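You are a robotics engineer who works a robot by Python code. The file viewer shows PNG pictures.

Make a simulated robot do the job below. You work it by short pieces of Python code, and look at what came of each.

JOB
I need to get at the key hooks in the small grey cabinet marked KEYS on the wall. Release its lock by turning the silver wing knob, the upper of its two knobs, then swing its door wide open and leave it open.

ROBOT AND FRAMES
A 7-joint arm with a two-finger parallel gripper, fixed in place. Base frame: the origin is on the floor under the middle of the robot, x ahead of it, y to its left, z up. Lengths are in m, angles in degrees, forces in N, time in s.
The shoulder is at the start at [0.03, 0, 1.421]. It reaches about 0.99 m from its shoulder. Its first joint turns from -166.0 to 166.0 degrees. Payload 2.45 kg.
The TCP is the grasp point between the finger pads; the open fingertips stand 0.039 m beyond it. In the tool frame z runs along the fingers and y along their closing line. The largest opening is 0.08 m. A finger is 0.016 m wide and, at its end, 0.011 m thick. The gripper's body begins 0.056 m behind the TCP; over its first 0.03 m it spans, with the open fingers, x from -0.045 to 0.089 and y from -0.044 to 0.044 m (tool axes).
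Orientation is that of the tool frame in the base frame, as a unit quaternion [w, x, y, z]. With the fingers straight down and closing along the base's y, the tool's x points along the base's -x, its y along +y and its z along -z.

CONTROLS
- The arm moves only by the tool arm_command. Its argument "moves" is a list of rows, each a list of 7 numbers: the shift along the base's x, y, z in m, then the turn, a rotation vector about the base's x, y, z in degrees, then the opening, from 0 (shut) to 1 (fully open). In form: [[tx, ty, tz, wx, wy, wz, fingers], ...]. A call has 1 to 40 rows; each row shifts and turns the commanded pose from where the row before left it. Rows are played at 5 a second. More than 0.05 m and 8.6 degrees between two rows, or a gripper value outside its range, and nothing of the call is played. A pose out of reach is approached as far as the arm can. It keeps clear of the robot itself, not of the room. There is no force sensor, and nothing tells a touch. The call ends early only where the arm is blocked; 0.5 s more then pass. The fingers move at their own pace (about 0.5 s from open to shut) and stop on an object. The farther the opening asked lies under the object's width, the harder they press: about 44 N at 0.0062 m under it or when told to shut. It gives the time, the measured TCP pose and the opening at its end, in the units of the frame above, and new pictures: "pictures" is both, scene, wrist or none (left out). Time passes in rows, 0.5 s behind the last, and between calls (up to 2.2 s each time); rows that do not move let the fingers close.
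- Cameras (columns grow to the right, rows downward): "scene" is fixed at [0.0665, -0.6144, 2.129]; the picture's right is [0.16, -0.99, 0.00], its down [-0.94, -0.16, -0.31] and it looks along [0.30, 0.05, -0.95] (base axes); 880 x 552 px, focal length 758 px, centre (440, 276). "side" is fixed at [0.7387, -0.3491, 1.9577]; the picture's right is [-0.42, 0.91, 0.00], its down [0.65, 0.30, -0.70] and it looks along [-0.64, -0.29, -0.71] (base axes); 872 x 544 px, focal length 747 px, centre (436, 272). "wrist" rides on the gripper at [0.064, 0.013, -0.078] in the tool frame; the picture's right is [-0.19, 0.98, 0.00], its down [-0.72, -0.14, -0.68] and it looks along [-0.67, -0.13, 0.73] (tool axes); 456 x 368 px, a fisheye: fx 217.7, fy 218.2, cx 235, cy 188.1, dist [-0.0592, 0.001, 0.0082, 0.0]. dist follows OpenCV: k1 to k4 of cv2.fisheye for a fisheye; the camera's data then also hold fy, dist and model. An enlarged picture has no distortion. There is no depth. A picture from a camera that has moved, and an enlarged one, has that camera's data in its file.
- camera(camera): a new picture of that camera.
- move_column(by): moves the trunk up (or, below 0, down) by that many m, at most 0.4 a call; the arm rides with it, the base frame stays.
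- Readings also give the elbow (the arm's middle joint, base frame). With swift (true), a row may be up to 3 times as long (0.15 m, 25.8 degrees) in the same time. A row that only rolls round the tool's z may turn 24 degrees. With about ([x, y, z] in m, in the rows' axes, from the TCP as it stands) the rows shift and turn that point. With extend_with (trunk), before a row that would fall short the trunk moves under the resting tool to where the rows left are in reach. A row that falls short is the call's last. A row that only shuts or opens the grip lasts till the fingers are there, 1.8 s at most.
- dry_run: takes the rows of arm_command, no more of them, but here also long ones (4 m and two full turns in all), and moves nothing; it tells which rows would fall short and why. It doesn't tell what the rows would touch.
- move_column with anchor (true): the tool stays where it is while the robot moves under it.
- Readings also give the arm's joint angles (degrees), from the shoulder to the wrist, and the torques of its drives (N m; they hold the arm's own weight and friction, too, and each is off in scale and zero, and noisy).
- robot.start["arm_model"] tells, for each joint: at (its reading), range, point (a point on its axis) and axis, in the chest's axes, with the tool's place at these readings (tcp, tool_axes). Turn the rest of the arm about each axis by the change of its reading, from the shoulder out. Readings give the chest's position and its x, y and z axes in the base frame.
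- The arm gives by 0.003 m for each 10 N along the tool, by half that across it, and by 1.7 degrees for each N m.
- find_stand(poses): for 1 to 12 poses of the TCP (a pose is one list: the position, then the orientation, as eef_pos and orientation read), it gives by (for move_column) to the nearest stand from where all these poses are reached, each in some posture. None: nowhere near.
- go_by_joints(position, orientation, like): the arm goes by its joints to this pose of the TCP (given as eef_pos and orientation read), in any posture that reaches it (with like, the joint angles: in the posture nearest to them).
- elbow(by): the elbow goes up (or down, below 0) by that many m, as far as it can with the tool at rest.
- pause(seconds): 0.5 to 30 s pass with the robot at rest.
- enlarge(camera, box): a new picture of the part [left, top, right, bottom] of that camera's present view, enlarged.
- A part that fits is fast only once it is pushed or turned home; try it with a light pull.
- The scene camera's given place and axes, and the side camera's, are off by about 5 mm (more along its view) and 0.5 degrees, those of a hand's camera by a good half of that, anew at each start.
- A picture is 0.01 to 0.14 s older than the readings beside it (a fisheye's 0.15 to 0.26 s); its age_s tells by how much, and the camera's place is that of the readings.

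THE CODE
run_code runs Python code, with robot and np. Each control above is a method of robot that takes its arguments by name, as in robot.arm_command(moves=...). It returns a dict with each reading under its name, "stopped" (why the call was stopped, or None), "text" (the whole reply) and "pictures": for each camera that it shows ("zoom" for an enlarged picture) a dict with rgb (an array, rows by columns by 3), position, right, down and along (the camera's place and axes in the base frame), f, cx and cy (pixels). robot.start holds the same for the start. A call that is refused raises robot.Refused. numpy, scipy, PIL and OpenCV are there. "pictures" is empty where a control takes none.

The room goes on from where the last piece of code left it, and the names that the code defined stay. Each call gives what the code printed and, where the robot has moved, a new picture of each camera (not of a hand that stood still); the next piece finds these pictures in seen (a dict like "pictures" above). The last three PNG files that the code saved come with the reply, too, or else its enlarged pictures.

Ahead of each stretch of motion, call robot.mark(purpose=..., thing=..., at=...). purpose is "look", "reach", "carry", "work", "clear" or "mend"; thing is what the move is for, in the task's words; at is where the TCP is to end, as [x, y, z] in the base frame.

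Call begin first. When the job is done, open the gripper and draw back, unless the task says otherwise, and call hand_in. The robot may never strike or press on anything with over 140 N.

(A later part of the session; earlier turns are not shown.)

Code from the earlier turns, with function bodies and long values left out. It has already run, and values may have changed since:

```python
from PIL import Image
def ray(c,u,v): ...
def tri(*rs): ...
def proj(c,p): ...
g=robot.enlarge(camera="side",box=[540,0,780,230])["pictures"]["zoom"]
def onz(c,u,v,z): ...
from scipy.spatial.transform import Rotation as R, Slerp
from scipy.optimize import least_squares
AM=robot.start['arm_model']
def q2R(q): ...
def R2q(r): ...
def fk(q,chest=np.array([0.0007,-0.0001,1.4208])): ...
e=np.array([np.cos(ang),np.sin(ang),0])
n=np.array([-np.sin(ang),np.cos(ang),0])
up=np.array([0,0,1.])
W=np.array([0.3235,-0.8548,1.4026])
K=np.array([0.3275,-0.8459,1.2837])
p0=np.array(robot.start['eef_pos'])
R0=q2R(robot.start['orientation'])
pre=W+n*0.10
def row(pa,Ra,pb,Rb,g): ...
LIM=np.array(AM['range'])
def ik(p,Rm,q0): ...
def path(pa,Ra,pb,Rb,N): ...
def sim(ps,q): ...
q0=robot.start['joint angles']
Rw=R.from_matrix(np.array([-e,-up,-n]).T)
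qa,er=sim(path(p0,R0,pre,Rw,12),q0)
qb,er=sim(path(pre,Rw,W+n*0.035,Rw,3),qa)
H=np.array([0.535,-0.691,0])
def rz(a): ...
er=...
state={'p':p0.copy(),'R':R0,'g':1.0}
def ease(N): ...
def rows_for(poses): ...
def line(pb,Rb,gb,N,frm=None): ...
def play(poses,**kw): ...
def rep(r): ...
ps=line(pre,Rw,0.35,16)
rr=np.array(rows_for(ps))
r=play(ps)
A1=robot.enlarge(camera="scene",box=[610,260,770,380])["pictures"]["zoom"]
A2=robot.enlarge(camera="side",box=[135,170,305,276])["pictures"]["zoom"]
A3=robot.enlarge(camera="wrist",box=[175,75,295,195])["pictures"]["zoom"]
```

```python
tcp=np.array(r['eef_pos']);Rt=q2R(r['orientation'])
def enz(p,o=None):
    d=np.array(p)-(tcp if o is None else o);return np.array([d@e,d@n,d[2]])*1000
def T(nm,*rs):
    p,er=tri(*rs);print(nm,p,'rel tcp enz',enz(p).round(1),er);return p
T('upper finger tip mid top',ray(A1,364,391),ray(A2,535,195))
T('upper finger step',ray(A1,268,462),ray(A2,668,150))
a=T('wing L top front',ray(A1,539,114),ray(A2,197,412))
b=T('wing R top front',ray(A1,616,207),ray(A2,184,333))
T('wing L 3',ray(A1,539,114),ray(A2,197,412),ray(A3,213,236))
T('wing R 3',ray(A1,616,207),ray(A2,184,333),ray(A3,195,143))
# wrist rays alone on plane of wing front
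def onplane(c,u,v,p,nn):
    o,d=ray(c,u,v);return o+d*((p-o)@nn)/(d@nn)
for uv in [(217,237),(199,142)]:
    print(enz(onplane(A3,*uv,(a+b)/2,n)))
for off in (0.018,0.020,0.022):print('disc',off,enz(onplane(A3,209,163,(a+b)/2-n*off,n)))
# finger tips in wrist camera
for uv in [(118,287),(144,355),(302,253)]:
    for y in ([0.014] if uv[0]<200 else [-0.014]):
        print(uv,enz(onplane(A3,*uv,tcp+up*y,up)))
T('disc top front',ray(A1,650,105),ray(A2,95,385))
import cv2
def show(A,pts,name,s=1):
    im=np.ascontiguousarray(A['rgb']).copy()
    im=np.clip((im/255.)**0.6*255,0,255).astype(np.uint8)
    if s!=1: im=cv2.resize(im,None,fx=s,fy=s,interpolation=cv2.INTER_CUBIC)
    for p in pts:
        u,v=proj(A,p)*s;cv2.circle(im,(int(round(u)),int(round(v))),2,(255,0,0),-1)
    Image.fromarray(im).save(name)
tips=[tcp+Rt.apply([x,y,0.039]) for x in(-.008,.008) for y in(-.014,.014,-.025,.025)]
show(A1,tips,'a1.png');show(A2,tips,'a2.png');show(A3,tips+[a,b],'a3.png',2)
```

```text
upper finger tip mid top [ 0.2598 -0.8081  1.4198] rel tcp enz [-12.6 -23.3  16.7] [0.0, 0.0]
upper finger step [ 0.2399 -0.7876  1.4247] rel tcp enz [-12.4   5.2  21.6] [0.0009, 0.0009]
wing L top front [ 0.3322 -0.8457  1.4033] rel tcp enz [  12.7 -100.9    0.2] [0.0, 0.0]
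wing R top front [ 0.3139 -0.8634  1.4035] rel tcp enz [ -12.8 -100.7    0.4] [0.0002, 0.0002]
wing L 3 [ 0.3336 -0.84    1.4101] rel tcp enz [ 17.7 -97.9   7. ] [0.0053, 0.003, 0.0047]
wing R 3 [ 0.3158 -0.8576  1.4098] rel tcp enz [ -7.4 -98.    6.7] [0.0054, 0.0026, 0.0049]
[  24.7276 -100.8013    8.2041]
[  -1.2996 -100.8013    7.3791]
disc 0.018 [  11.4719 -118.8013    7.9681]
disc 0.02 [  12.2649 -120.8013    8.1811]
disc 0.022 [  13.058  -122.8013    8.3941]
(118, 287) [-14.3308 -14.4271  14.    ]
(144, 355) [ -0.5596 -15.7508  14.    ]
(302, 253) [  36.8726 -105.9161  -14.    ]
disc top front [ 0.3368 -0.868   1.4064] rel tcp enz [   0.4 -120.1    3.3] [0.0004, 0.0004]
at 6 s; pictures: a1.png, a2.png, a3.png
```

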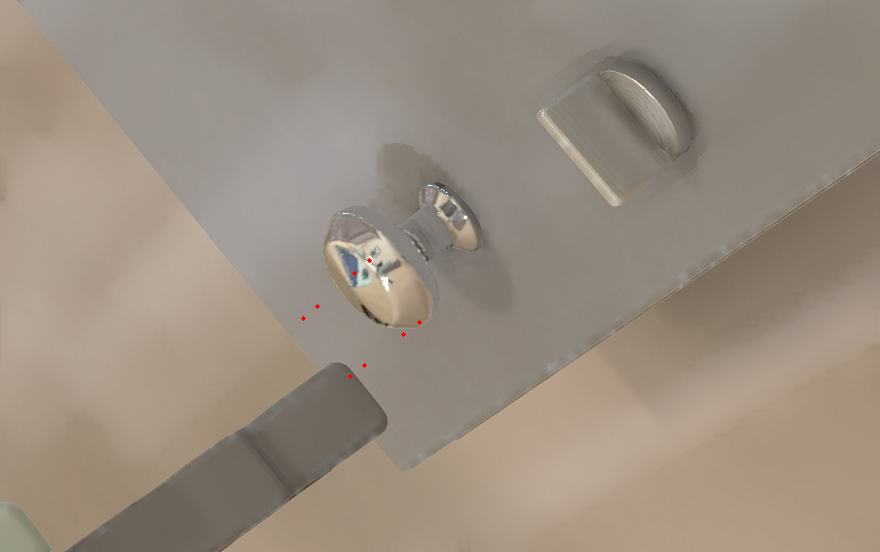

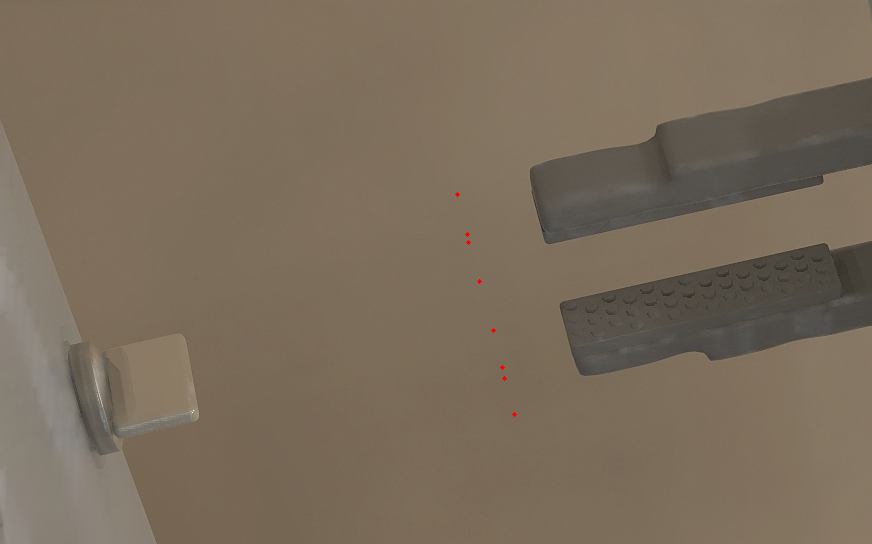

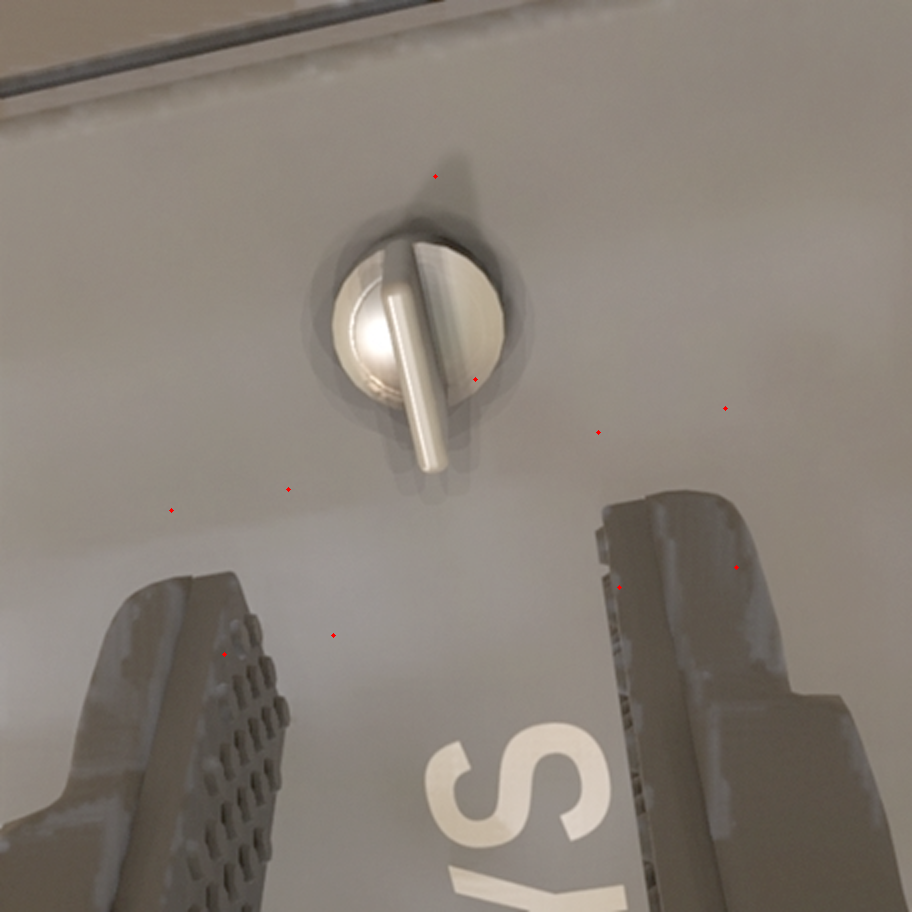

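```python
def fray(c,u,v):
    K_=np.array([[c['f'],0,c['cx']],[0,c['fy'],c['cy']],[0,0,1.]])
    x,y=cv2.fisheye.undistortPoints(np.array([[[u,v]]],float),K_,np.array(c['dist'],float))[0,0]
    d=c['along']+x*c['right']+y*c['down'];return np.array(c['position']),d/np.linalg.norm(d)
def intool(rayv,p,Rm,axis,val):
    o,d=rayv;o=Rm.inv().apply(o-p);d=Rm.inv().apply(d)
    return ((o+d*(val-o[axis])/d[axis])*1000).round(1)
W0=robot.start['pictures']['wrist']
print('open, near tip corners x=+8', intool(fray(W0,163,140),p0,R0,0,0.008),intool(fray(W0,299,116),p0,R0,0,0.008))
print('now', intool(ray(A3,118,287),tcp,Rt,0,0.008),intool(ray(A3,302,253),tcp,Rt,0,0.008))
print('now far corner', intool(ray(A3,144,355),tcp,Rt,0,-0.008))
print('now step', intool(ray(A3,33,402),tcp,Rt,0,0.008),intool(ray(A3,395,347),tcp,Rt,0,0.008))
tips0=[p0+R0.apply([x,y,0.039]) for x in(-.008,.008) for y in(-.04,.04,-.051,.051)]
show(g,tips0+[p0],'g.png')
im=Image.fromarray(np.clip((W0['rgb']/255.)**0.6*255,0,255).astype(np.uint8)).crop((80,90,400,290)).resize((1280,800),Image.BICUBIC);im.save('w0.png')
A4=robot.enlarge(camera="side",box=[225,140,395,270])["pictures"]["zoom"]
show(A4,[tcp+Rt.apply([-0.008,0,z]) for z in (-0.056,0,0.039)],'a4.png')
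```

```text
open, near tip corners x=+8 [  8.  -46.   38.3] [ 8.  39.  38.2]
now [  8.  -17.3  25.6] [ 8.  13.6 26.2]
now far corner [ -8.  -17.5  27.9]
now step [  8.  -26.4  -1.6] [ 8.  23.6 -1.9]
at 6 s; pictures: g.png, w0.png, a4.png
```

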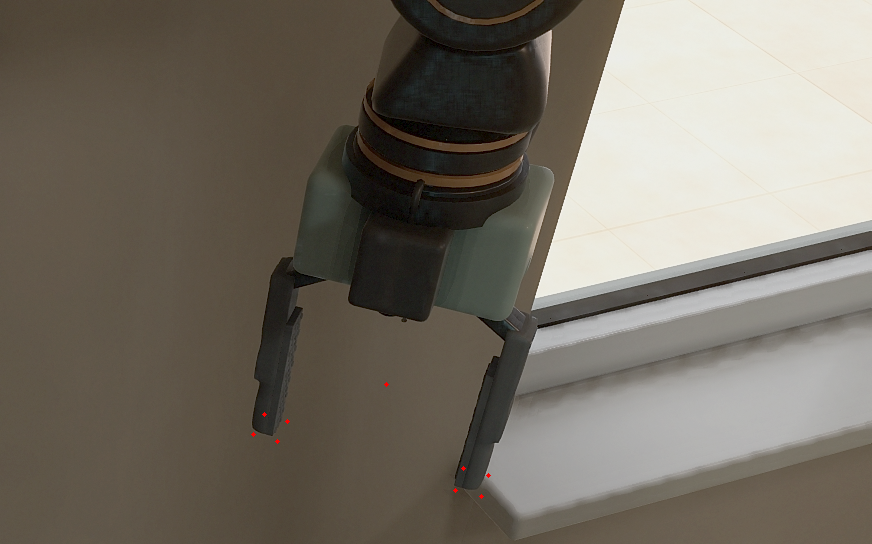

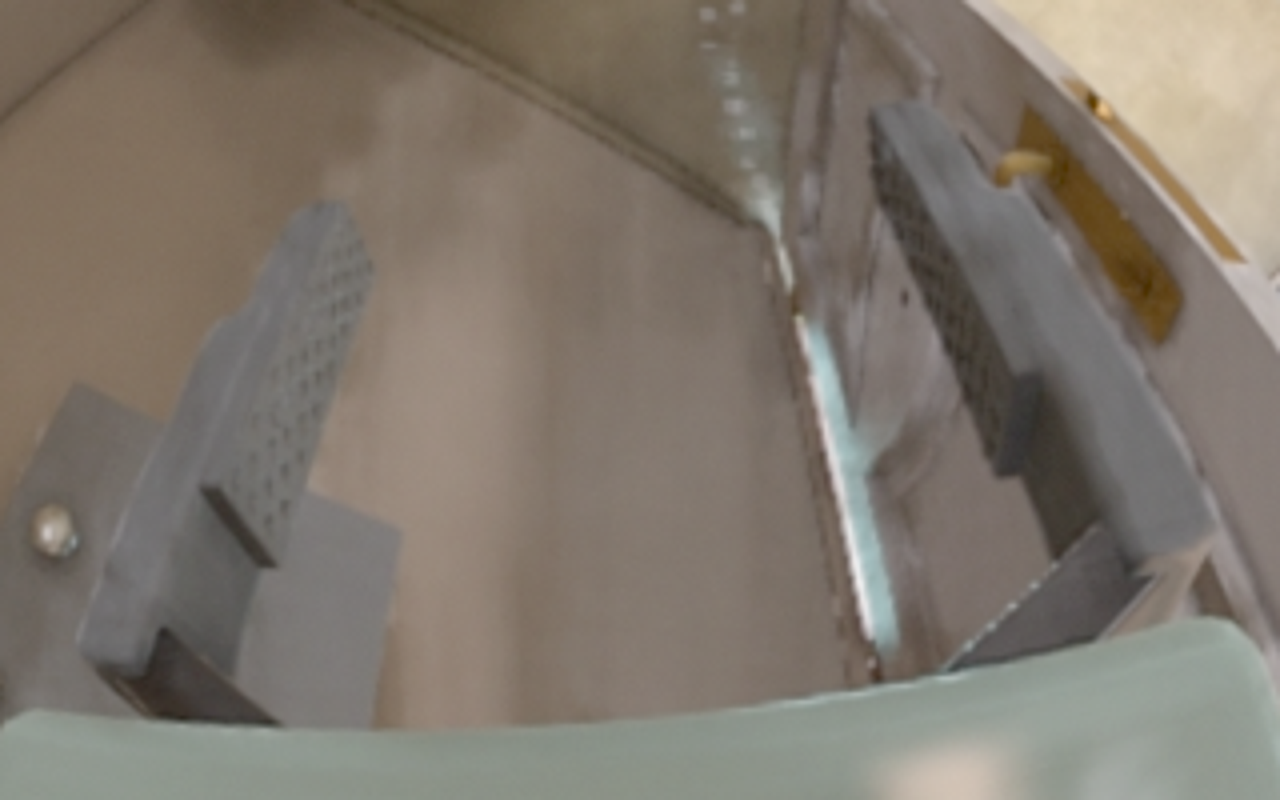

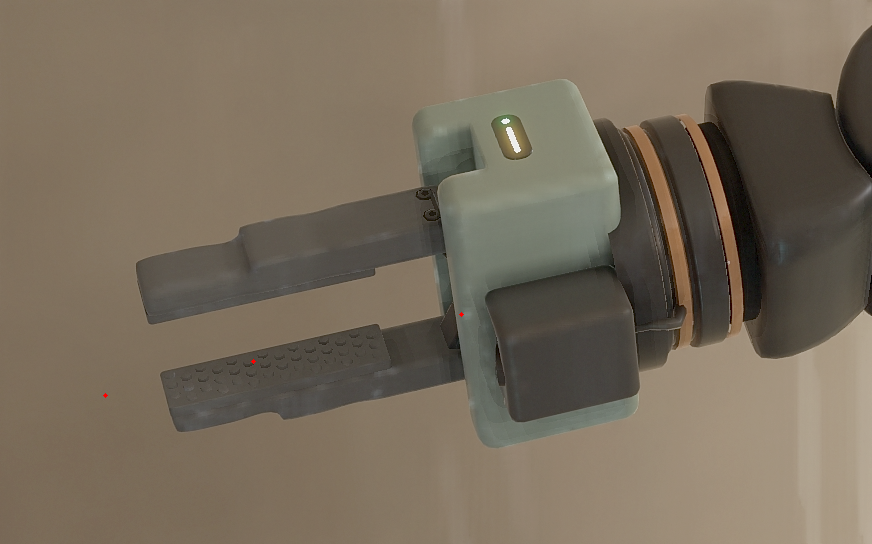

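```python
Wt=tcp+e*0.0123+up*0.0054-n*0.1015   # true wing front centre
off=Wt-((a+b)/2-up*0.002);print('camera offset',off)
pg=Wt+n*0.0105
mid=pg+n*0.035
pa=state['p']
ps=[]
for t in ease(7):
    lat=min(1,t/0.6);lat=lat*lat*(3-2*lat)
    d=pg-pa
    ps.append((pa+n*(d@n)*t+(d-n*(d@n))*lat,Rw,0.35+(0.24-0.35)*t))
robot.mark(purpose="reach",thing="silver wing knob",at=[float(x) for x in pg])
r=play(ps)
A1=robot.enlarge(camera="scene",box=[660,250,780,340])["pictures"]["zoom"]
A2=robot.enlarge(camera="side",box=[125,205,250,285])["pictures"]["zoom"]
A3=robot.enlarge(camera="wrist",box=[175,105,295,225])["pictures"]["zoom"]
```

```text
camera offset [0.0093 0.0082 0.0071]
time: 8.3
eef_pos: [0.3243, -0.8381, 1.4069]
orientation: [-0.268, 0.268, -0.654, 0.655]
finger_gap: 0.0194
joint angles: [107.5, 92.5, 91.3, 62.1, -27.8, -0.1, -155.2]
joint torques: [-1.34, -31.47, 10.14, 0.12, 0.02, -0.64, 0.04]
elbow: [-0.0525, -0.3979, 1.4082]
joints allow a turn about the tool's z of: [360.0, -150.0]
trunk travel left (down, up): [-0.45, 0.09]
chest position: [-0.0014, -0.0011, 1.4252]
chest axes: [[1.0, 0.0, -0.0002], [0.0, 1.0, 0.0003], [0.0002, -0.0003, 1.0]]
err pos (e,n,z) mm [ 0.0822  1.0192 -1.6   ] rot (e,n,z) [-0.075   0.0307  0.0355]
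at 8 s; pictures: scene, wrist, side, 025_zoom.png, 026_zoom.png, 027_zoom.png
```

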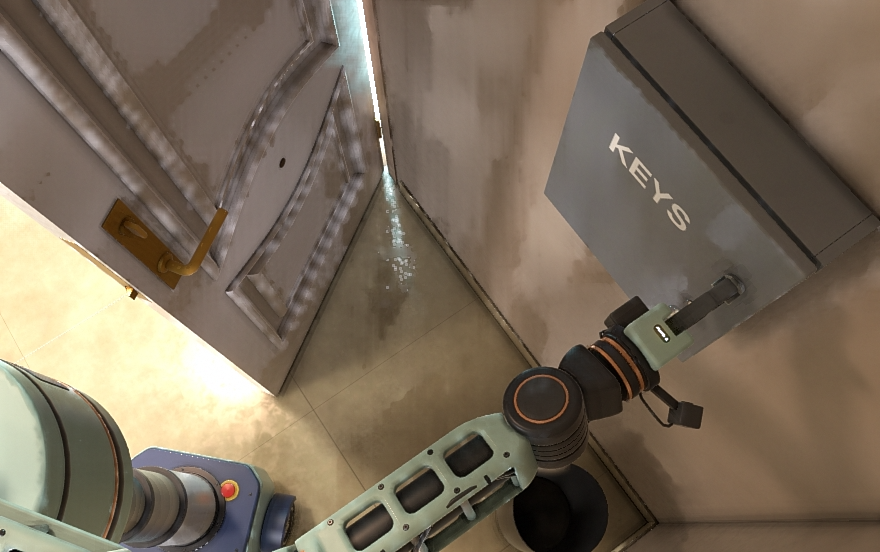

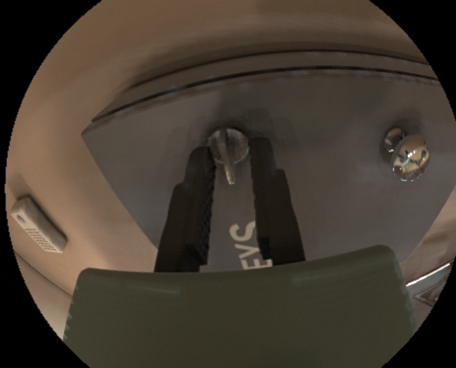

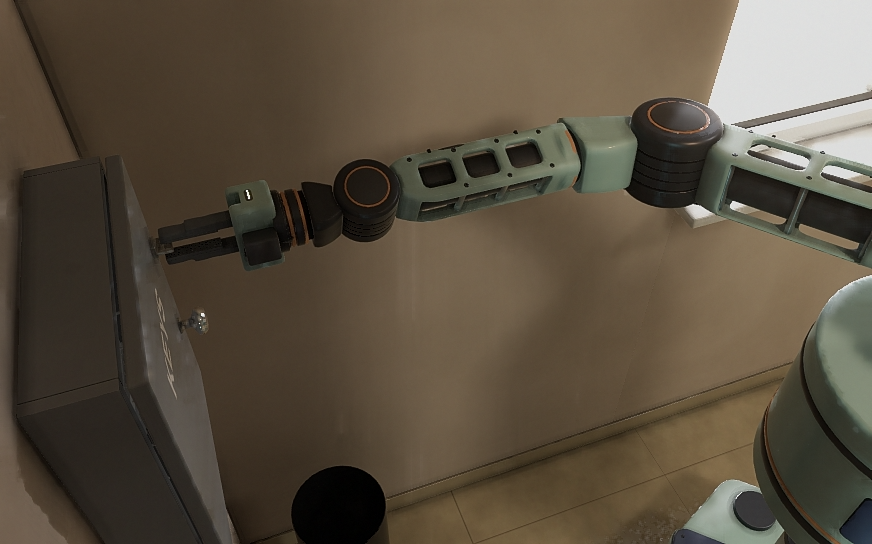

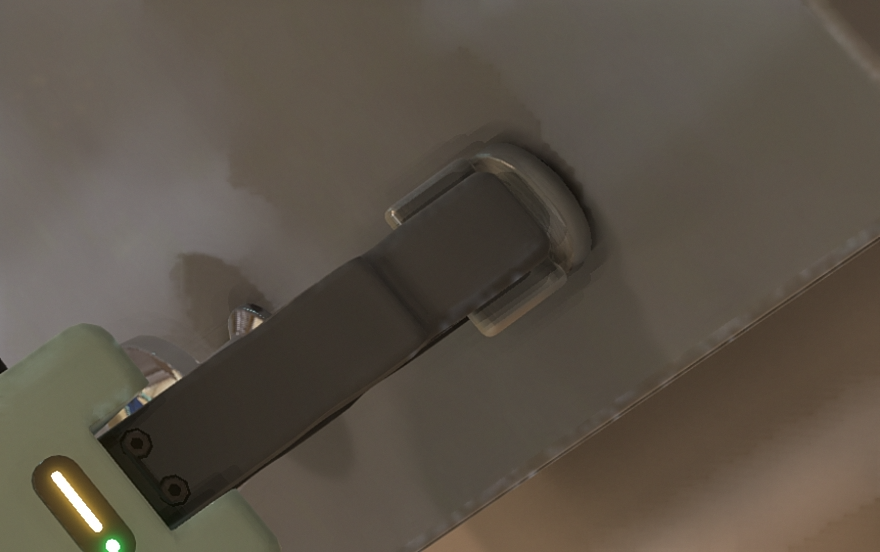

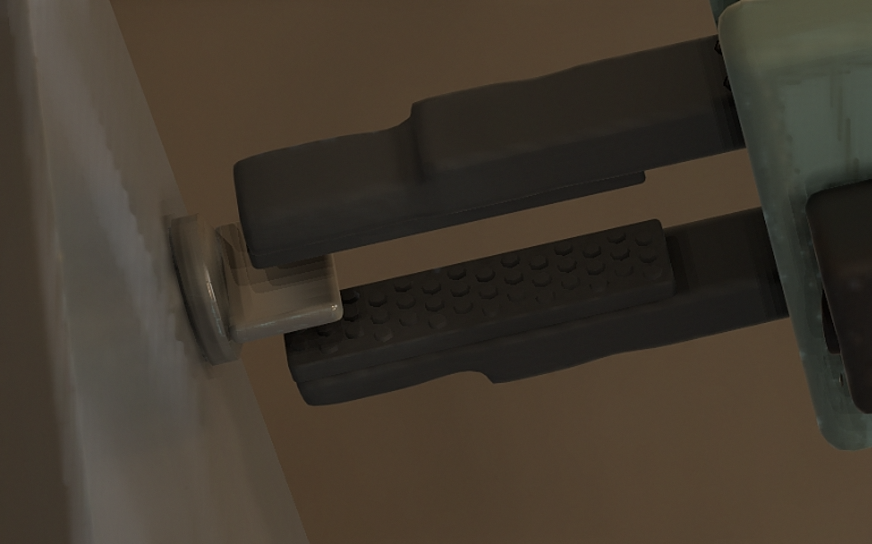

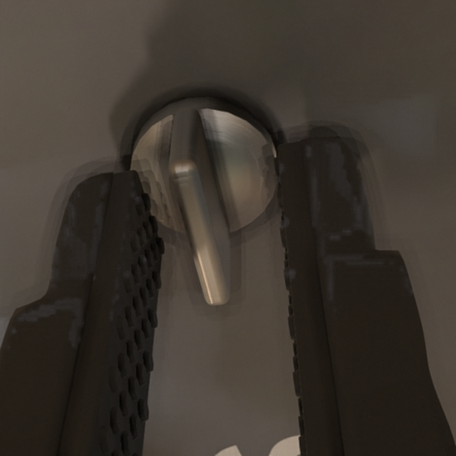

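```python
tcp=np.array(r['eef_pos']);Rt=q2R(r['orientation'])
print('tips', intool(ray(A3,135,172),tcp,Rt,0,0.008),intool(ray(A3,277,144),tcp,Rt,0,0.008))
print('step', intool(ray(A3,48,296),tcp,Rt,0,0.008),intool(ray(A3,376,251),tcp,Rt,0,0.008))
dz=(tcp-Wt)@n;print(dz)
print('wing ends',intool(ray(A3,182,163),tcp,Rt,2,dz),intool(ray(A3,218,305),tcp,Rt,2,dz))
print('disc',intool(ray(A3,204,171),tcp,Rt,2,dz+0.0195))
ft=T('upper finger tip',ray(A1,522,203),ray(A2,240,196))
print('tip rel wing front (cam frame)',enz(ft,(a+b)/2))
T('upper finger step',ray(A1,395,295),ray(A2,422,140))
```

```text
tips [  8.  -12.7  20.2] [ 8.   8.8 21.2]
step [  8.  -21.5  -6. ] [ 8.  19.3 -6.8]
0.011519223968783649
wing ends [13.2 -3.8 11.5] [-13.   -4.2  11.5]
disc [-0.4 -4.2 31. ]
upper finger tip [ 0.331  -0.861   1.4205] rel tcp enz [-11.3 -21.   13.6] [0.0002, 0.0002]
tip rel wing front (cam frame) [  1.1929 -10.1769  17.0915]
upper finger step [ 0.3111 -0.8407  1.4237] rel tcp enz [-11.2   7.4  16.8] [0.0004, 0.0004]
at 8 s; pictures: none, as the robot has not moved
```

```python
pg2=state['p']-n*0.008+up*0.001
robot.mark(purpose="reach",thing="silver wing knob",at=[float(x) for x in pg2])
r=play([(state['p']-n*0.004+up*0.001,Rw,0.1),(pg2,Rw,0.0),(pg2,Rw,0.0),(pg2,Rw,0.0)])
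def rn(a): return R.from_rotvec(n*np.radians(a))
robot.mark(purpose="work",thing="silver wing knob",at=[float(x) for x in pg2])
r=play([(pg2,rn(a)*Rw,0.0) for a in (3,6,9)])
A1=robot.enlarge(camera="scene",box=[660,250,780,340])["pictures"]["zoom"]
A2=robot.enlarge(camera="side",box=[125,205,250,285])["pictures"]["zoom"]
A3=robot.enlarge(camera="wrist",box=[175,105,295,225])["pictures"]["zoom"]
```

```text
time: 9.2
eef_pos: [0.3282, -0.8427, 1.4097]
orientation: [-0.268, 0.269, -0.653, 0.655]
finger_gap: 0.0041
joint angles: [106.3, 92.6, 91.9, 60.2, -28.1, 0.8, -155.2]
joint torques: [-0.26, -31.52, 9.47, -0.3, 0.15, -1.19, -0.04]
elbow: [-0.0471, -0.3983, 1.4082]
joints allow a turn about the tool's z of: [360.0, -150.0]
trunk travel left (down, up): [-0.454, 0.086]
chest position: [0.0001, 0.0006, 1.4255]
chest axes: [[1.0, -0.0001, 0.0], [0.0001, 1.0, -0.0003], [0.0, 0.0003, 1.0]]
err pos (e,n,z) mm [-0.3603  3.0047  0.2   ] rot (e,n,z) [-0.1193  0.1364  0.1412]
time: 10.4
eef_pos: [0.3282, -0.8427, 1.4097]
orientation: [-0.218, 0.318, -0.632, 0.673]
finger_gap: 0.0041
joint angles: [106.2, 92.7, 92.1, 60.0, -32.8, 1.1, -159.4]
joint torques: [-1.32, -31.83, 9.56, -0.23, 0.24, -1.76, 0.12]
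elbow: [-0.048, -0.4013, 1.407]
joints allow a turn about the tool's z of: [360.0, -140.0]
trunk travel left (down, up): [-0.454, 0.086]
chest position: [0.0, 0.0008, 1.4255]
chest axes: [[1.0, -0.0001, 0.0001], [0.0001, 1.0, -0.0005], [-0.0001, 0.0005, 1.0]]
err pos (e,n,z) mm [-0.3603  3.0047  0.2   ] rot (e,n,z) [ 0.0058 -0.2384  0.1582]
at 10 s; pictures: scene, wrist, side, 031_zoom.png, 032_zoom.png, 033_zoom.png
```

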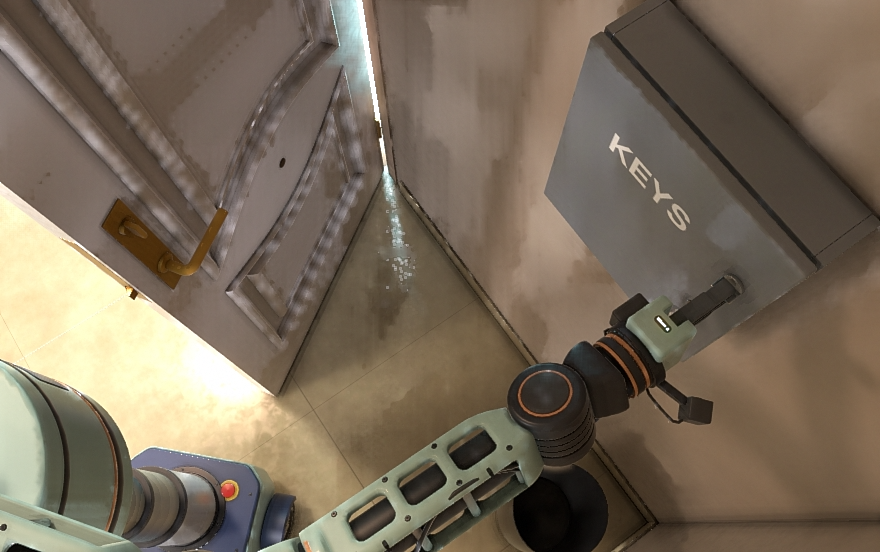

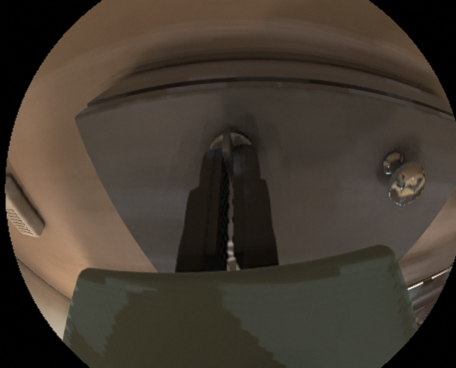

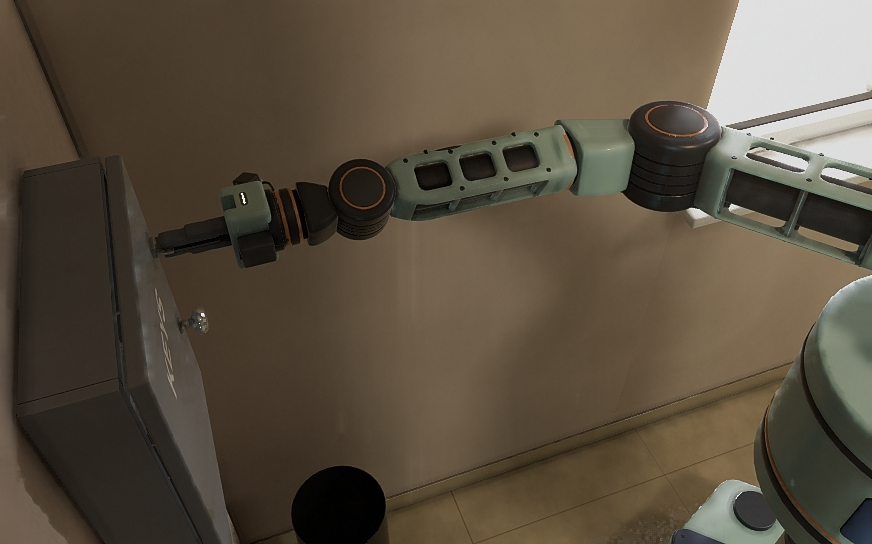

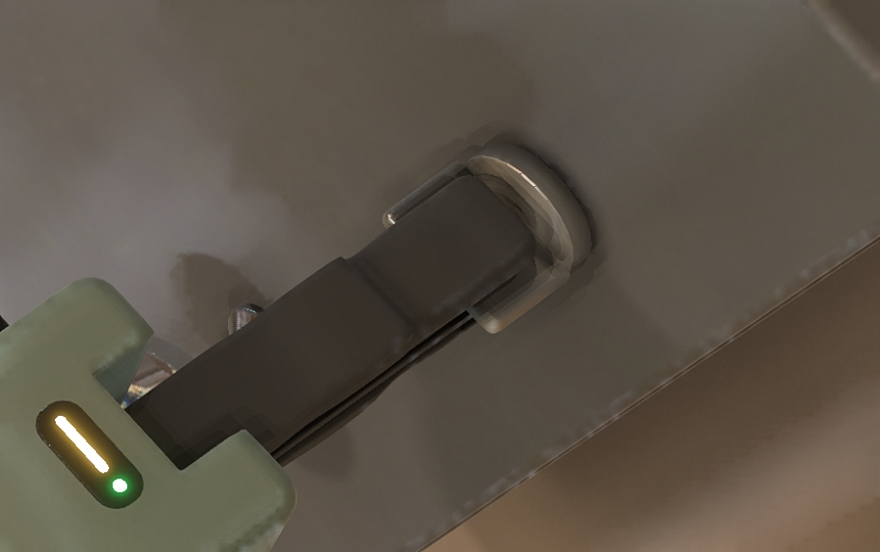

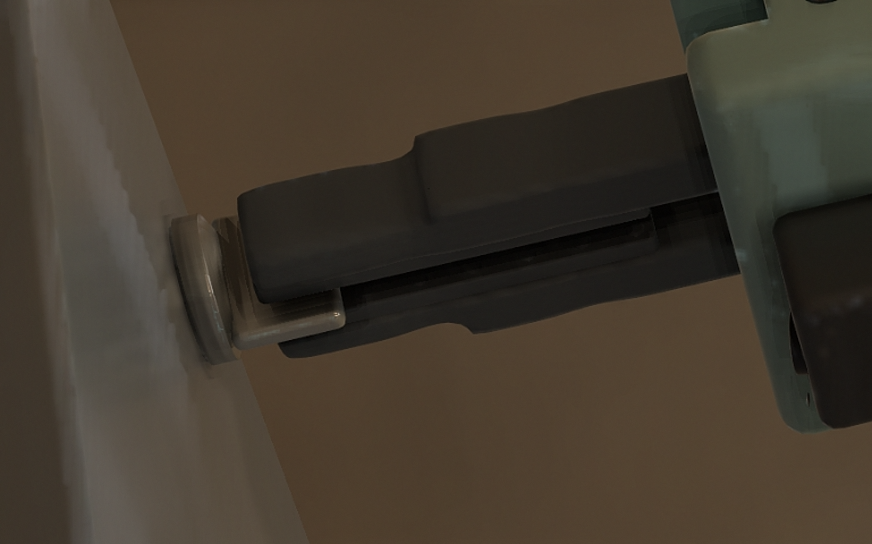

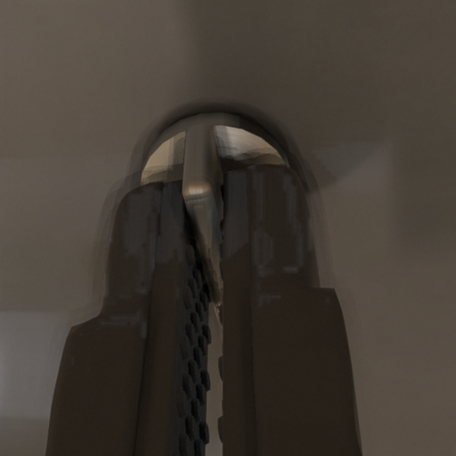

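```python
ps=[(pg2,rn(9+(80-9)*t)*Rw,0.0) for t in ease(11)]
print(robot.dry_run(moves=rows_for(ps)+[[0,0,0,*(n*12),0]])['text'])
r=play(ps)
A1=robot.enlarge(camera="scene",box=[660,250,780,340])["pictures"]["zoom"]
A2=robot.enlarge(camera="side",box=[125,205,250,285])["pictures"]["zoom"]
A3=robot.enlarge(camera="wrist",box=[175,105,295,225])["pictures"]["zoom"]
```

```text
would fall short: row 10, 11, 12 (row 10: joint 7 at its end (1 is at the shoulder); short by 0.001 m and 7.0 degrees; another posture of the arm reaches the last pose; with extend_with the robot looks for a place from which the rows are in reach)
time: 12.7
eef_pos: [0.3281, -0.8428, 1.4096]
orientation: [0.138, 0.587, -0.398, 0.692]
finger_gap: 0.0041
joint angles: [105.4, 98.8, 104.0, 60.2, -91.7, 8.0, -170.0]
joint torques: [-2.87, -30.71, 9.89, 3.53, -0.02, -1.35, 0.04]
elbow: [-0.0403, -0.3979, 1.3697]
out of reach, approached as far as the arm can: row 9 (row 9: joint 7 at its end (1 is at the shoulder); short by 0.001 m and 4.0 degrees)
joints allow a turn about the tool's z of: [360.0, 0.0]
trunk travel left (down, up): [-0.454, 0.086]
chest position: [-0.0009, -0.0001, 1.4238]
chest axes: [[1.0, -0.0002, 0.0003], [0.0002, 1.0, -0.0003], [-0.0003, 0.0003, 1.0]]
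err pos (e,n,z) mm [-0.5017  3.0035  0.1   ] rot (e,n,z) [  0.2981 -12.8599   0.0508]
at 13 s; pictures: scene, wrist, side, 037_zoom.png, 038_zoom.png, 039_zoom.png
```

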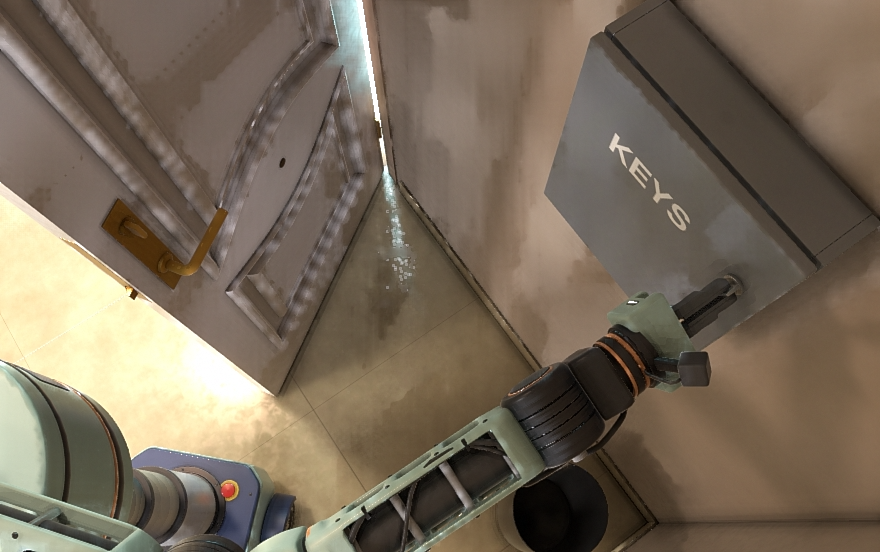

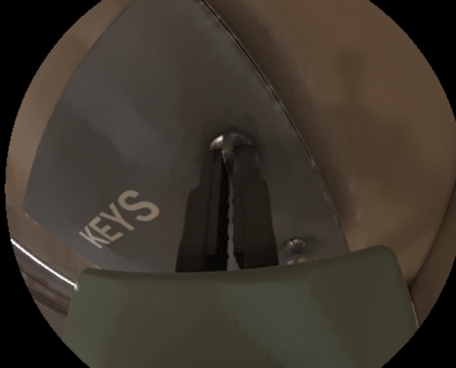

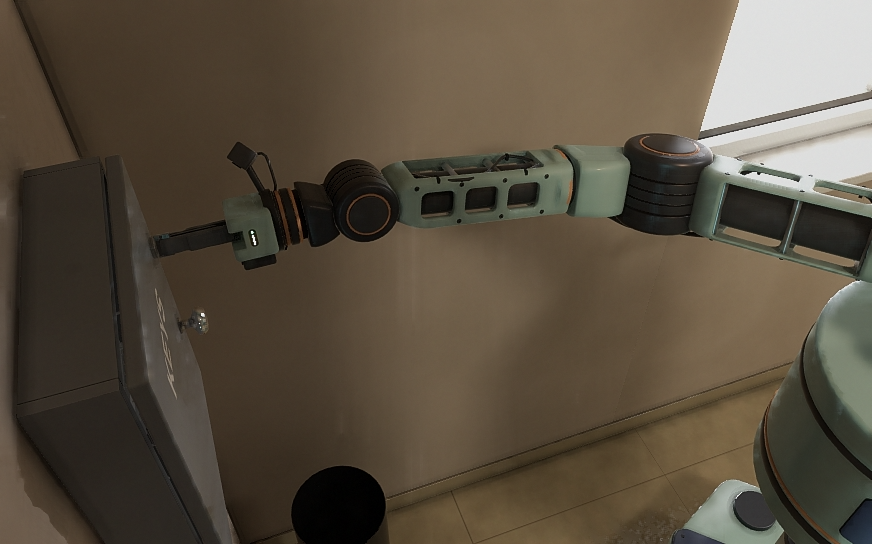

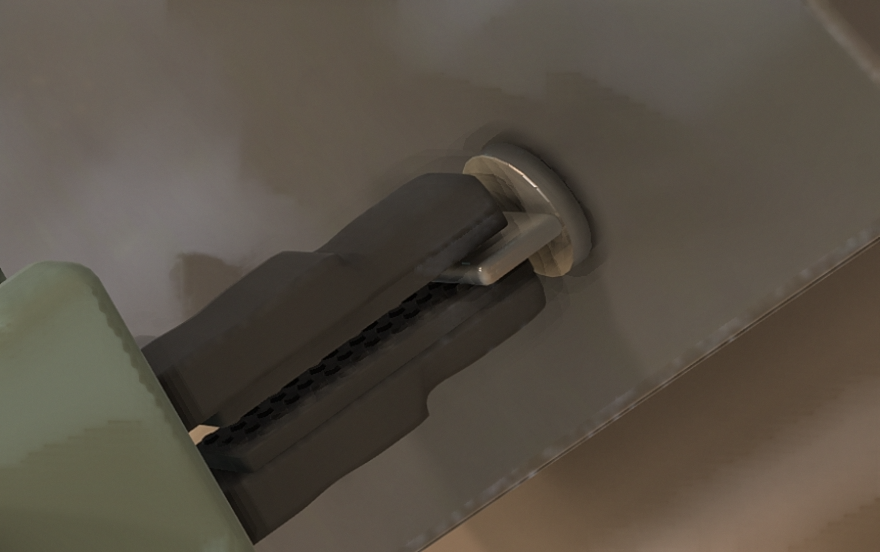

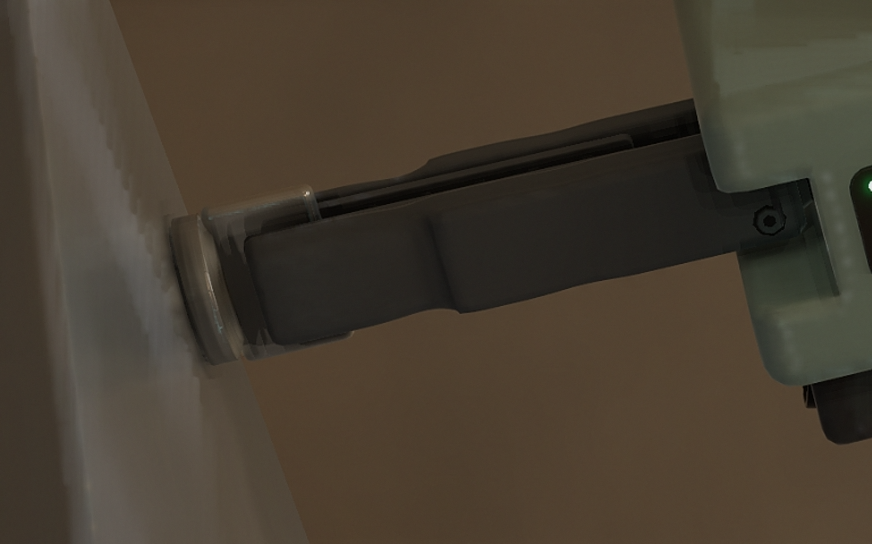

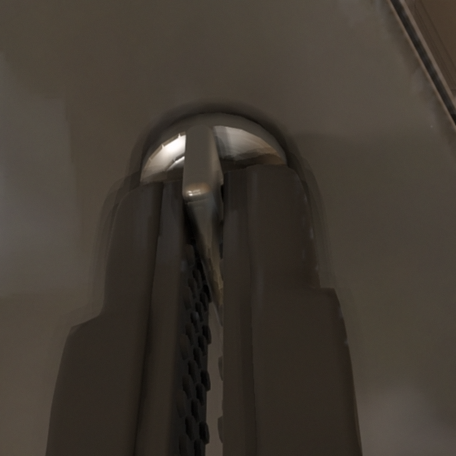

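```python
qn=np.array(r['joint angles']);ch=np.array(r['chest position'])
pn,Rn_,pts=fk(qn);Rn=R.from_matrix(Rn_)
def ik_e(p,Rm,q0,ez):
    q0=np.array(q0,float)
    def f(q):
        pp,RR,pts=fk(q)
        return np.r_[(pp-p)*1000,R.from_matrix(RR@Rm.as_matrix().T).as_rotvec()*300,(pts[3][2]-ez)*300,(q-q0)*0.002]
    s=least_squares(f,q0)
    return s.x,np.linalg.norm(s.fun[:7])
for sgn in (1,-1):
    q=qn.copy()
    for k in range(1,41):
        q,er=ik_e(pn,Rn,q,pts[3][2]+sgn*0.004*k)
        if k%4==0: print(round(sgn*0.004*k,3),q.round(1),round(er,2),fk(q)[2][3].round(3))
print(np.degrees((q2R(r['orientation'])*Rw.inv()).as_rotvec())@n, 9+71*ease(11))
```

```text
0.016 [ 106.    96.    98.8   60.2  -86.2    5.  -170.5] 0.0 [-0.043 -0.399  1.384]
0.032 [ 106.3   93.3   93.7   60.2  -72.     2.  -179.8] 0.0 [-0.045 -0.4    1.4  ]
0.048 [ 106.3   90.5   88.7   60.2   60.1    1.3 -307. ] 0.01 [-0.046 -0.4    1.416]
0.064 [ 106.1   87.8   83.7   60.2   84.3    4.2 -326.3] 0.0 [-0.045 -0.4    1.432]
0.08 [ 105.7   85.    78.6   60.2   90.6    7.2 -327.7] 0.0 [-0.042 -0.4    1.448]
0.096 [ 105.    82.3   73.4   60.2   94.7   10.2 -326.8] 0.0 [-0.038 -0.399  1.464]
0.112 [ 104.    79.5   67.9   60.2   98.2   13.4 -325.1] 0.0 [-0.031 -0.398  1.48 ]
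0.128 [ 102.7   76.7   62.    60.2  101.6   16.7 -322.8] 0.0 [-0.023 -0.397  1.496]
0.144 [ 100.9   73.8   55.5   60.2  105.    20.2 -320.2] 0.0 [-0.013 -0.395  1.512]
0.16 [  98.5   71.    48.1   60.2  108.6   24.  -317.2] 0.0 [ 0.001 -0.392  1.528]
-0.016 [ 104.5  101.6  109.4   60.2  -95.7   11.1 -171.2] 0.0 [-0.034 -0.397  1.352]
-0.032 [ 103.4  104.4  115.3   60.2  -99.2   14.4 -173.1] 0.0 [-0.026 -0.395  1.336]
-0.048 [ 101.8  107.3  121.6   60.2 -102.6   17.8 -175.5] 0.0 [-0.017 -0.392  1.32 ]
-0.064 [  99.6  110.2  128.7   60.2 -106.3   21.5 -178.4] 0.0 [-0.004 -0.389  1.304]
-0.08 [  96.6  113.1  137.2   60.2 -110.3   25.7 -181.8] 0.0 [ 0.013 -0.385  1.288]
-0.096 [  92.3  116.1  148.    60.2 -115.2   30.6 -186.2] 0.0 [ 0.036 -0.379  1.272]
-0.112 [  83.9  119.2  166.5   60.2 -123.3   38.2 -193.7] 0.0 [ 0.079 -0.37   1.256]
-0.128 [  77.5  120.2  180.    60.6 -129.3   43.1 -199. ] 3.53 [ 0.111 -0.362  1.251]
-0.144 [  77.5  120.5  180.    61.1 -129.5   43.1 -198.7] 8.0 [ 0.111 -0.361  1.249]
-0.16 [  77.4  120.8  180.    61.7 -129.7   43.1 -198.5] 12.48 [ 0.111 -0.36   1.247]
67.1399260679938 [12.0213 18.0638 25.617  33.1702 40.7234 48.2766 55.8298 63.383  70.9362
 76.9787 80.    ]
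at 13 s; pictures: none, as the robot has not moved
```

```python
state['R']=rn(67.14)*Rw
robot.mark(purpose="work",thing="silver wing knob",at=[float(x) for x in pg2])
r=robot.elbow(by=0.14);rep(r)
print(robot.dry_run(moves=[[0,0,0,*(n*5),0]]*5)['text'])
```

```text
time: 13.5
eef_pos: [0.3281, -0.8428, 1.4096]
orientation: [0.138, 0.586, -0.398, 0.692]
finger_gap: 0.0041
joint angles: [105.6, 97.7, 102.0, 60.2, -89.8, 6.8, -170.0]
joint torques: [-1.35, -32.0, 9.83, 1.6, 0.11, -1.68, -0.03]
elbow: [-0.0395, -0.3985, 1.3758]
out of reach, approached as far as the arm can: row 1
trunk travel left (down, up): [-0.454, 0.086]
chest position: [-0.0002, 0.0006, 1.4228]
chest axes: [[1.0, 0.0, 0.0002], [0.0, 1.0, -0.0003], [-0.0002, 0.0003, 1.0]]
err pos (e,n,z) mm [-0.5017  3.0035  0.1   ] rot (e,n,z) [ 0.2231 -0.0454  0.0382]
would fall short: row 3 (row 3: joint 7 at its end (1 is at the shoulder); short by 0.001 m and 5.0 degrees; another posture of the arm reaches the last pose; with extend_with the robot looks for a place from which the rows are in reach)
at 13 s; pictures: scene, wrist, side
```

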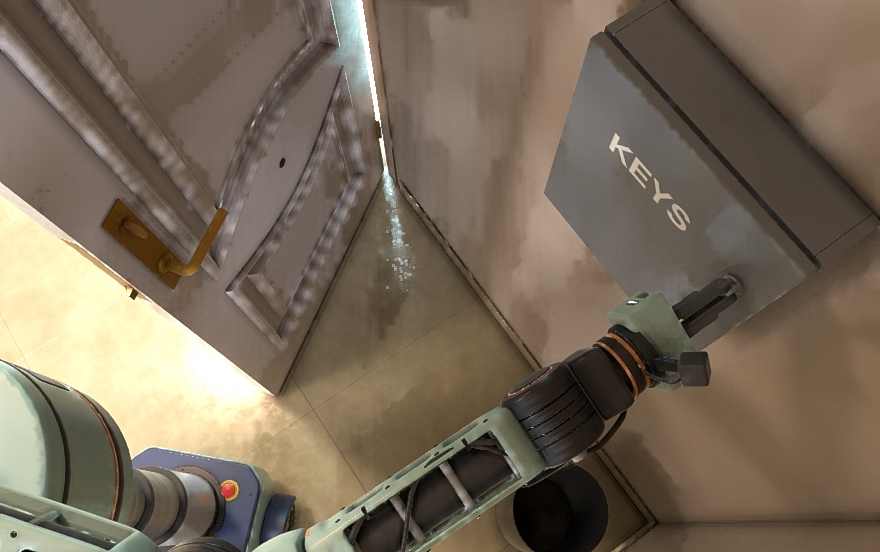

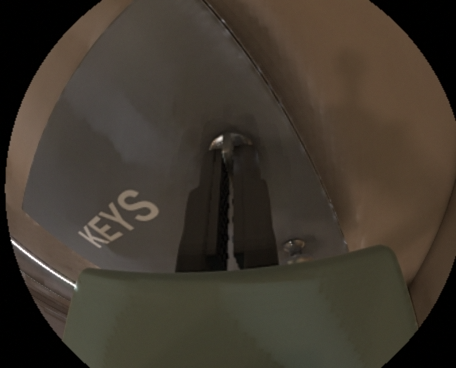

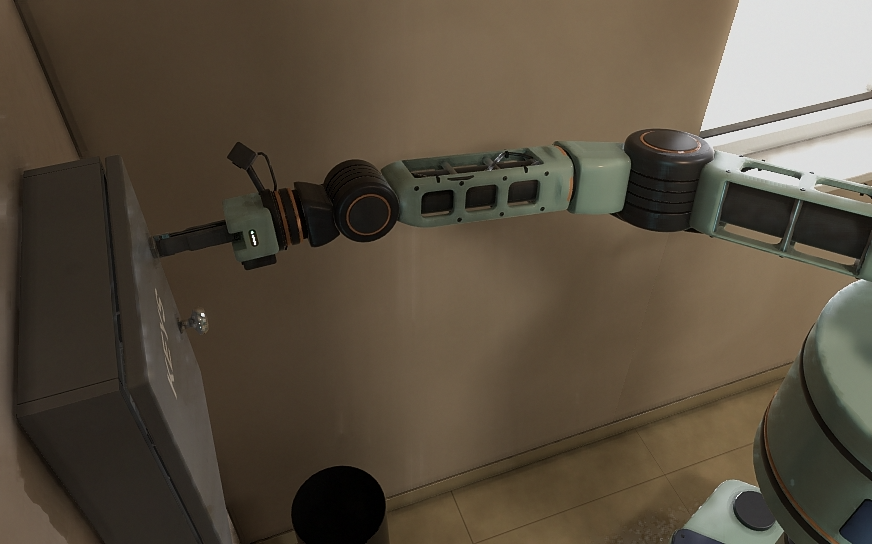

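```python
print(state['p'],r['eef_pos'])
Rc=state['R']
res={}
for yaw in (-4,-3,-2,-1,0,1,2,3,4):
    for pit in (-3,0,3):
        ps=[]
        for t in np.linspace(0,1,6)[1:]:
            s=min(1,t*1.7)
            Rm=rz(yaw*s)*R.from_rotvec(e*np.radians(pit*s))*rn(67.1+(90-67.1)*t)*Rw
            ps.append((pg2,Rm,0))
        d=robot.dry_run(moves=rows_for(ps))
        q,er=sim([(pn,x[1]) for x in ps],r['joint angles'])
        print(yaw,pit,d['text'][:45],q.round(0),round(er,2))
```

```text
[ 0.3306 -0.8446  1.4095] [0.3281, -0.8428, 1.4096]
-4 -3 every row is in reach [ 104.  105.  113.   62. -128.   10. -167.] 0.0
-4 0 every row is in reach [ 104.  103.  110.   63. -127.   12. -164.] 0.0
-4 3 every row is in reach [ 105.  100.  107.   63. -124.   14. -163.] 0.0
-3 -3 every row is in reach [ 104.  103.  110.   62. -123.    8. -169.] 0.0
-3 0 every row is in reach [ 105.  101.  107.   62. -122.   10. -166.] 0.0
-3 3 every row is in reach [ 106.   98.  104.   62. -119.   12. -165.] 0.0
-2 -3 every row is in reach [ 105.  101.  106.   61. -116.    6. -172.] 0.0
-2 0 every row is in reach [ 106.   99.  103.   61. -115.    8. -169.] 0.0
-2 3 every row is in reach [ 106.   96.  100.   61. -113.    9. -168.] 0.0
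-1 -3 every row is in reach [ 106.   98.  100.   61. -109.    2. -172.] 0.0
-1 0 every row is in reach [ 106.   96.   98.   61. -107.    4. -172.] 0.0
-1 3 every row is in reach [ 106.   93.   95.   61. -103.    6. -172.] 0.0
0 -3 would fall short: row 1 (row 1: joint 7 at it [ 106.   92.   90.   60. -101.   -4. -171.] 0.0
0 0 would fall short: row 3 (row 3: joint 7 at it [ 106.   89.   86.   60.  -98.   -3. -168.] 0.0
0 3 would fall short: row 4 (row 4: joint 7 at it [ 106.   84.   78.   60.  -95.   -5. -163.] 0.03
1 -3 would fall short: row 1, 2, 3 (row 1: joint 7 [ 106.   89.   84.   59. -103.   -8. -163.] 0.0
1 0 would fall short: row 1, 2, 3 (row 1: joint 7 [ 106.   85.   79.   60. -102.   -7. -159.] 0.0
1 3 would fall short: row 2, 3 (row 2: joint 7 at [ 105.   81.   72.   60.  -99.   -9. -154.] 0.03
2 -3 would fall short: row 1, 2, 3 (row 1: joint 7 [ 106.   87.   80.   59. -105.  -11. -157.] 0.0
2 0 would fall short: row 1, 2, 3 (row 1: joint 7 [ 105.   83.   75.   59. -104.  -10. -153.] 0.0
2 3 would fall short: row 1, 2, 3 (row 1: joint 7 [ 104.   79.   68.   59. -101.  -11. -148.] 0.03
3 -3 would fall short: row 1, 2, 3 (row 1: joint 7 [ 105.   85.   77.   58. -107.  -13. -152.] 0.0
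3 0 would fall short: row 1, 2, 3 (row 1: joint 7 [ 105.   82.   72.   58. -106.  -13. -148.] 0.0
3 3 would fall short: row 1, 2, 3, 4 (row 1: join [ 103.   78.   65.   58. -103.  -14. -143.] 0.03
4 -3 would fall short: row 1, 2, 3 (row 1: joint 7 [ 105.   84.   74.   57. -109.  -15. -148.] 0.0
4 0 would fall short: row 1, 2, 3 (row 1: joint 7 [ 104.   81.   69.   57. -108.  -15. -144.] 0.0
4 3 would fall short: row 1, 2, 3, 4 (row 1: join [ 102.   77.   62.   57. -105.  -16. -139.] 0.03
at 13 s; pictures: scene, wrist, side
```

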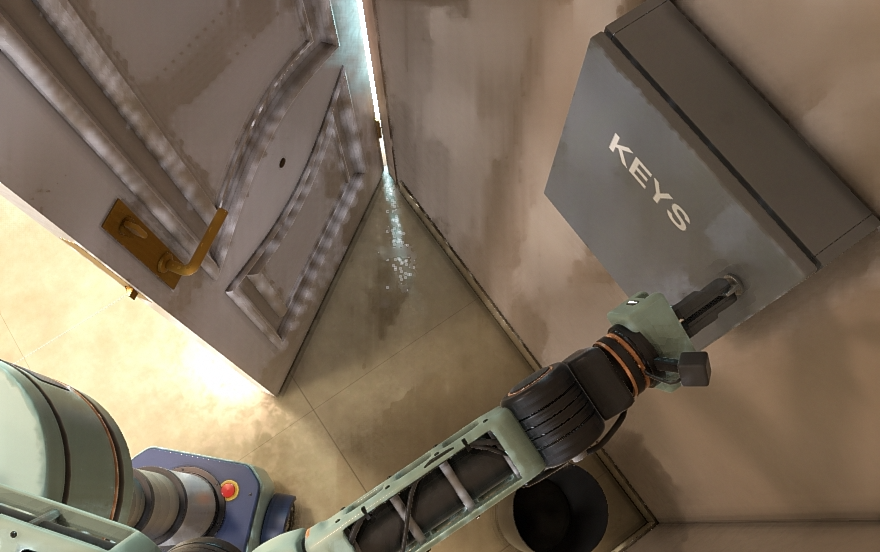

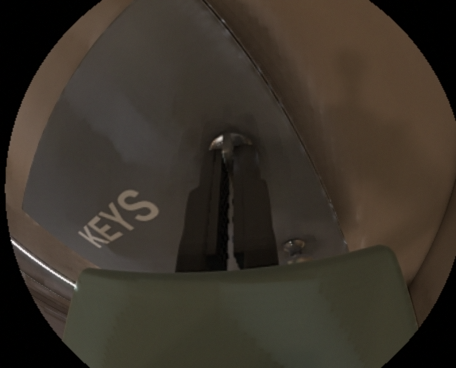

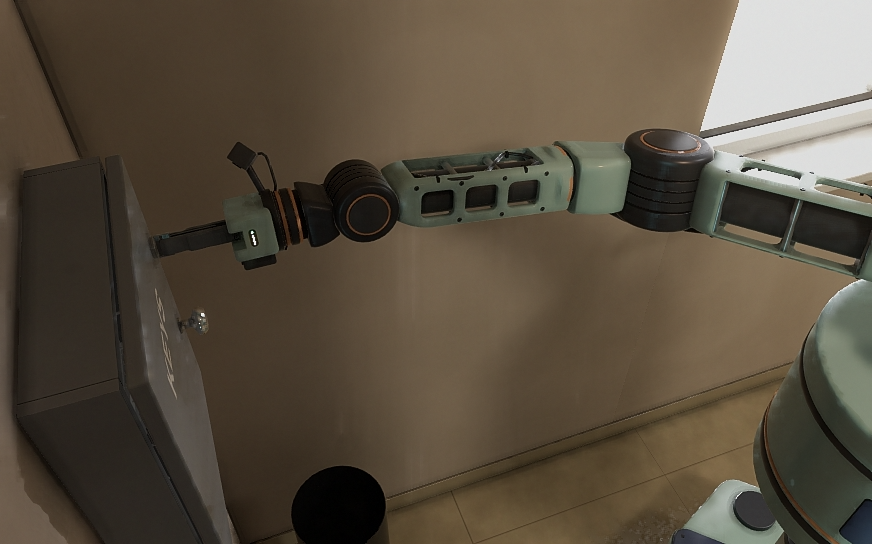

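```python
piv=pg2-n*0.009
ps=[]
for t in np.linspace(0,1,6)[1:]:
    s=min(1,t*1.7)
    ps.append((piv+rz(-2*s).apply(pg2-piv),rz(-2*s)*rn(67.1+(89-67.1)*t)*Rw,0))
d=robot.dry_run(moves=rows_for(ps));print(d['text'])
if d['every row is in reach']:
    robot.mark(purpose="work",thing="silver wing knob",at=[float(x) for x in pg2])
    r=play(ps)
    A1=robot.enlarge(camera="scene",box=[660,250,780,340])["pictures"]["zoom"]
    A2=robot.enlarge(camera="side",box=[90,140,250,285])["pictures"]["zoom"]
```

```text
every row is in reach
at 13 s; pictures: scene, wrist, side
```

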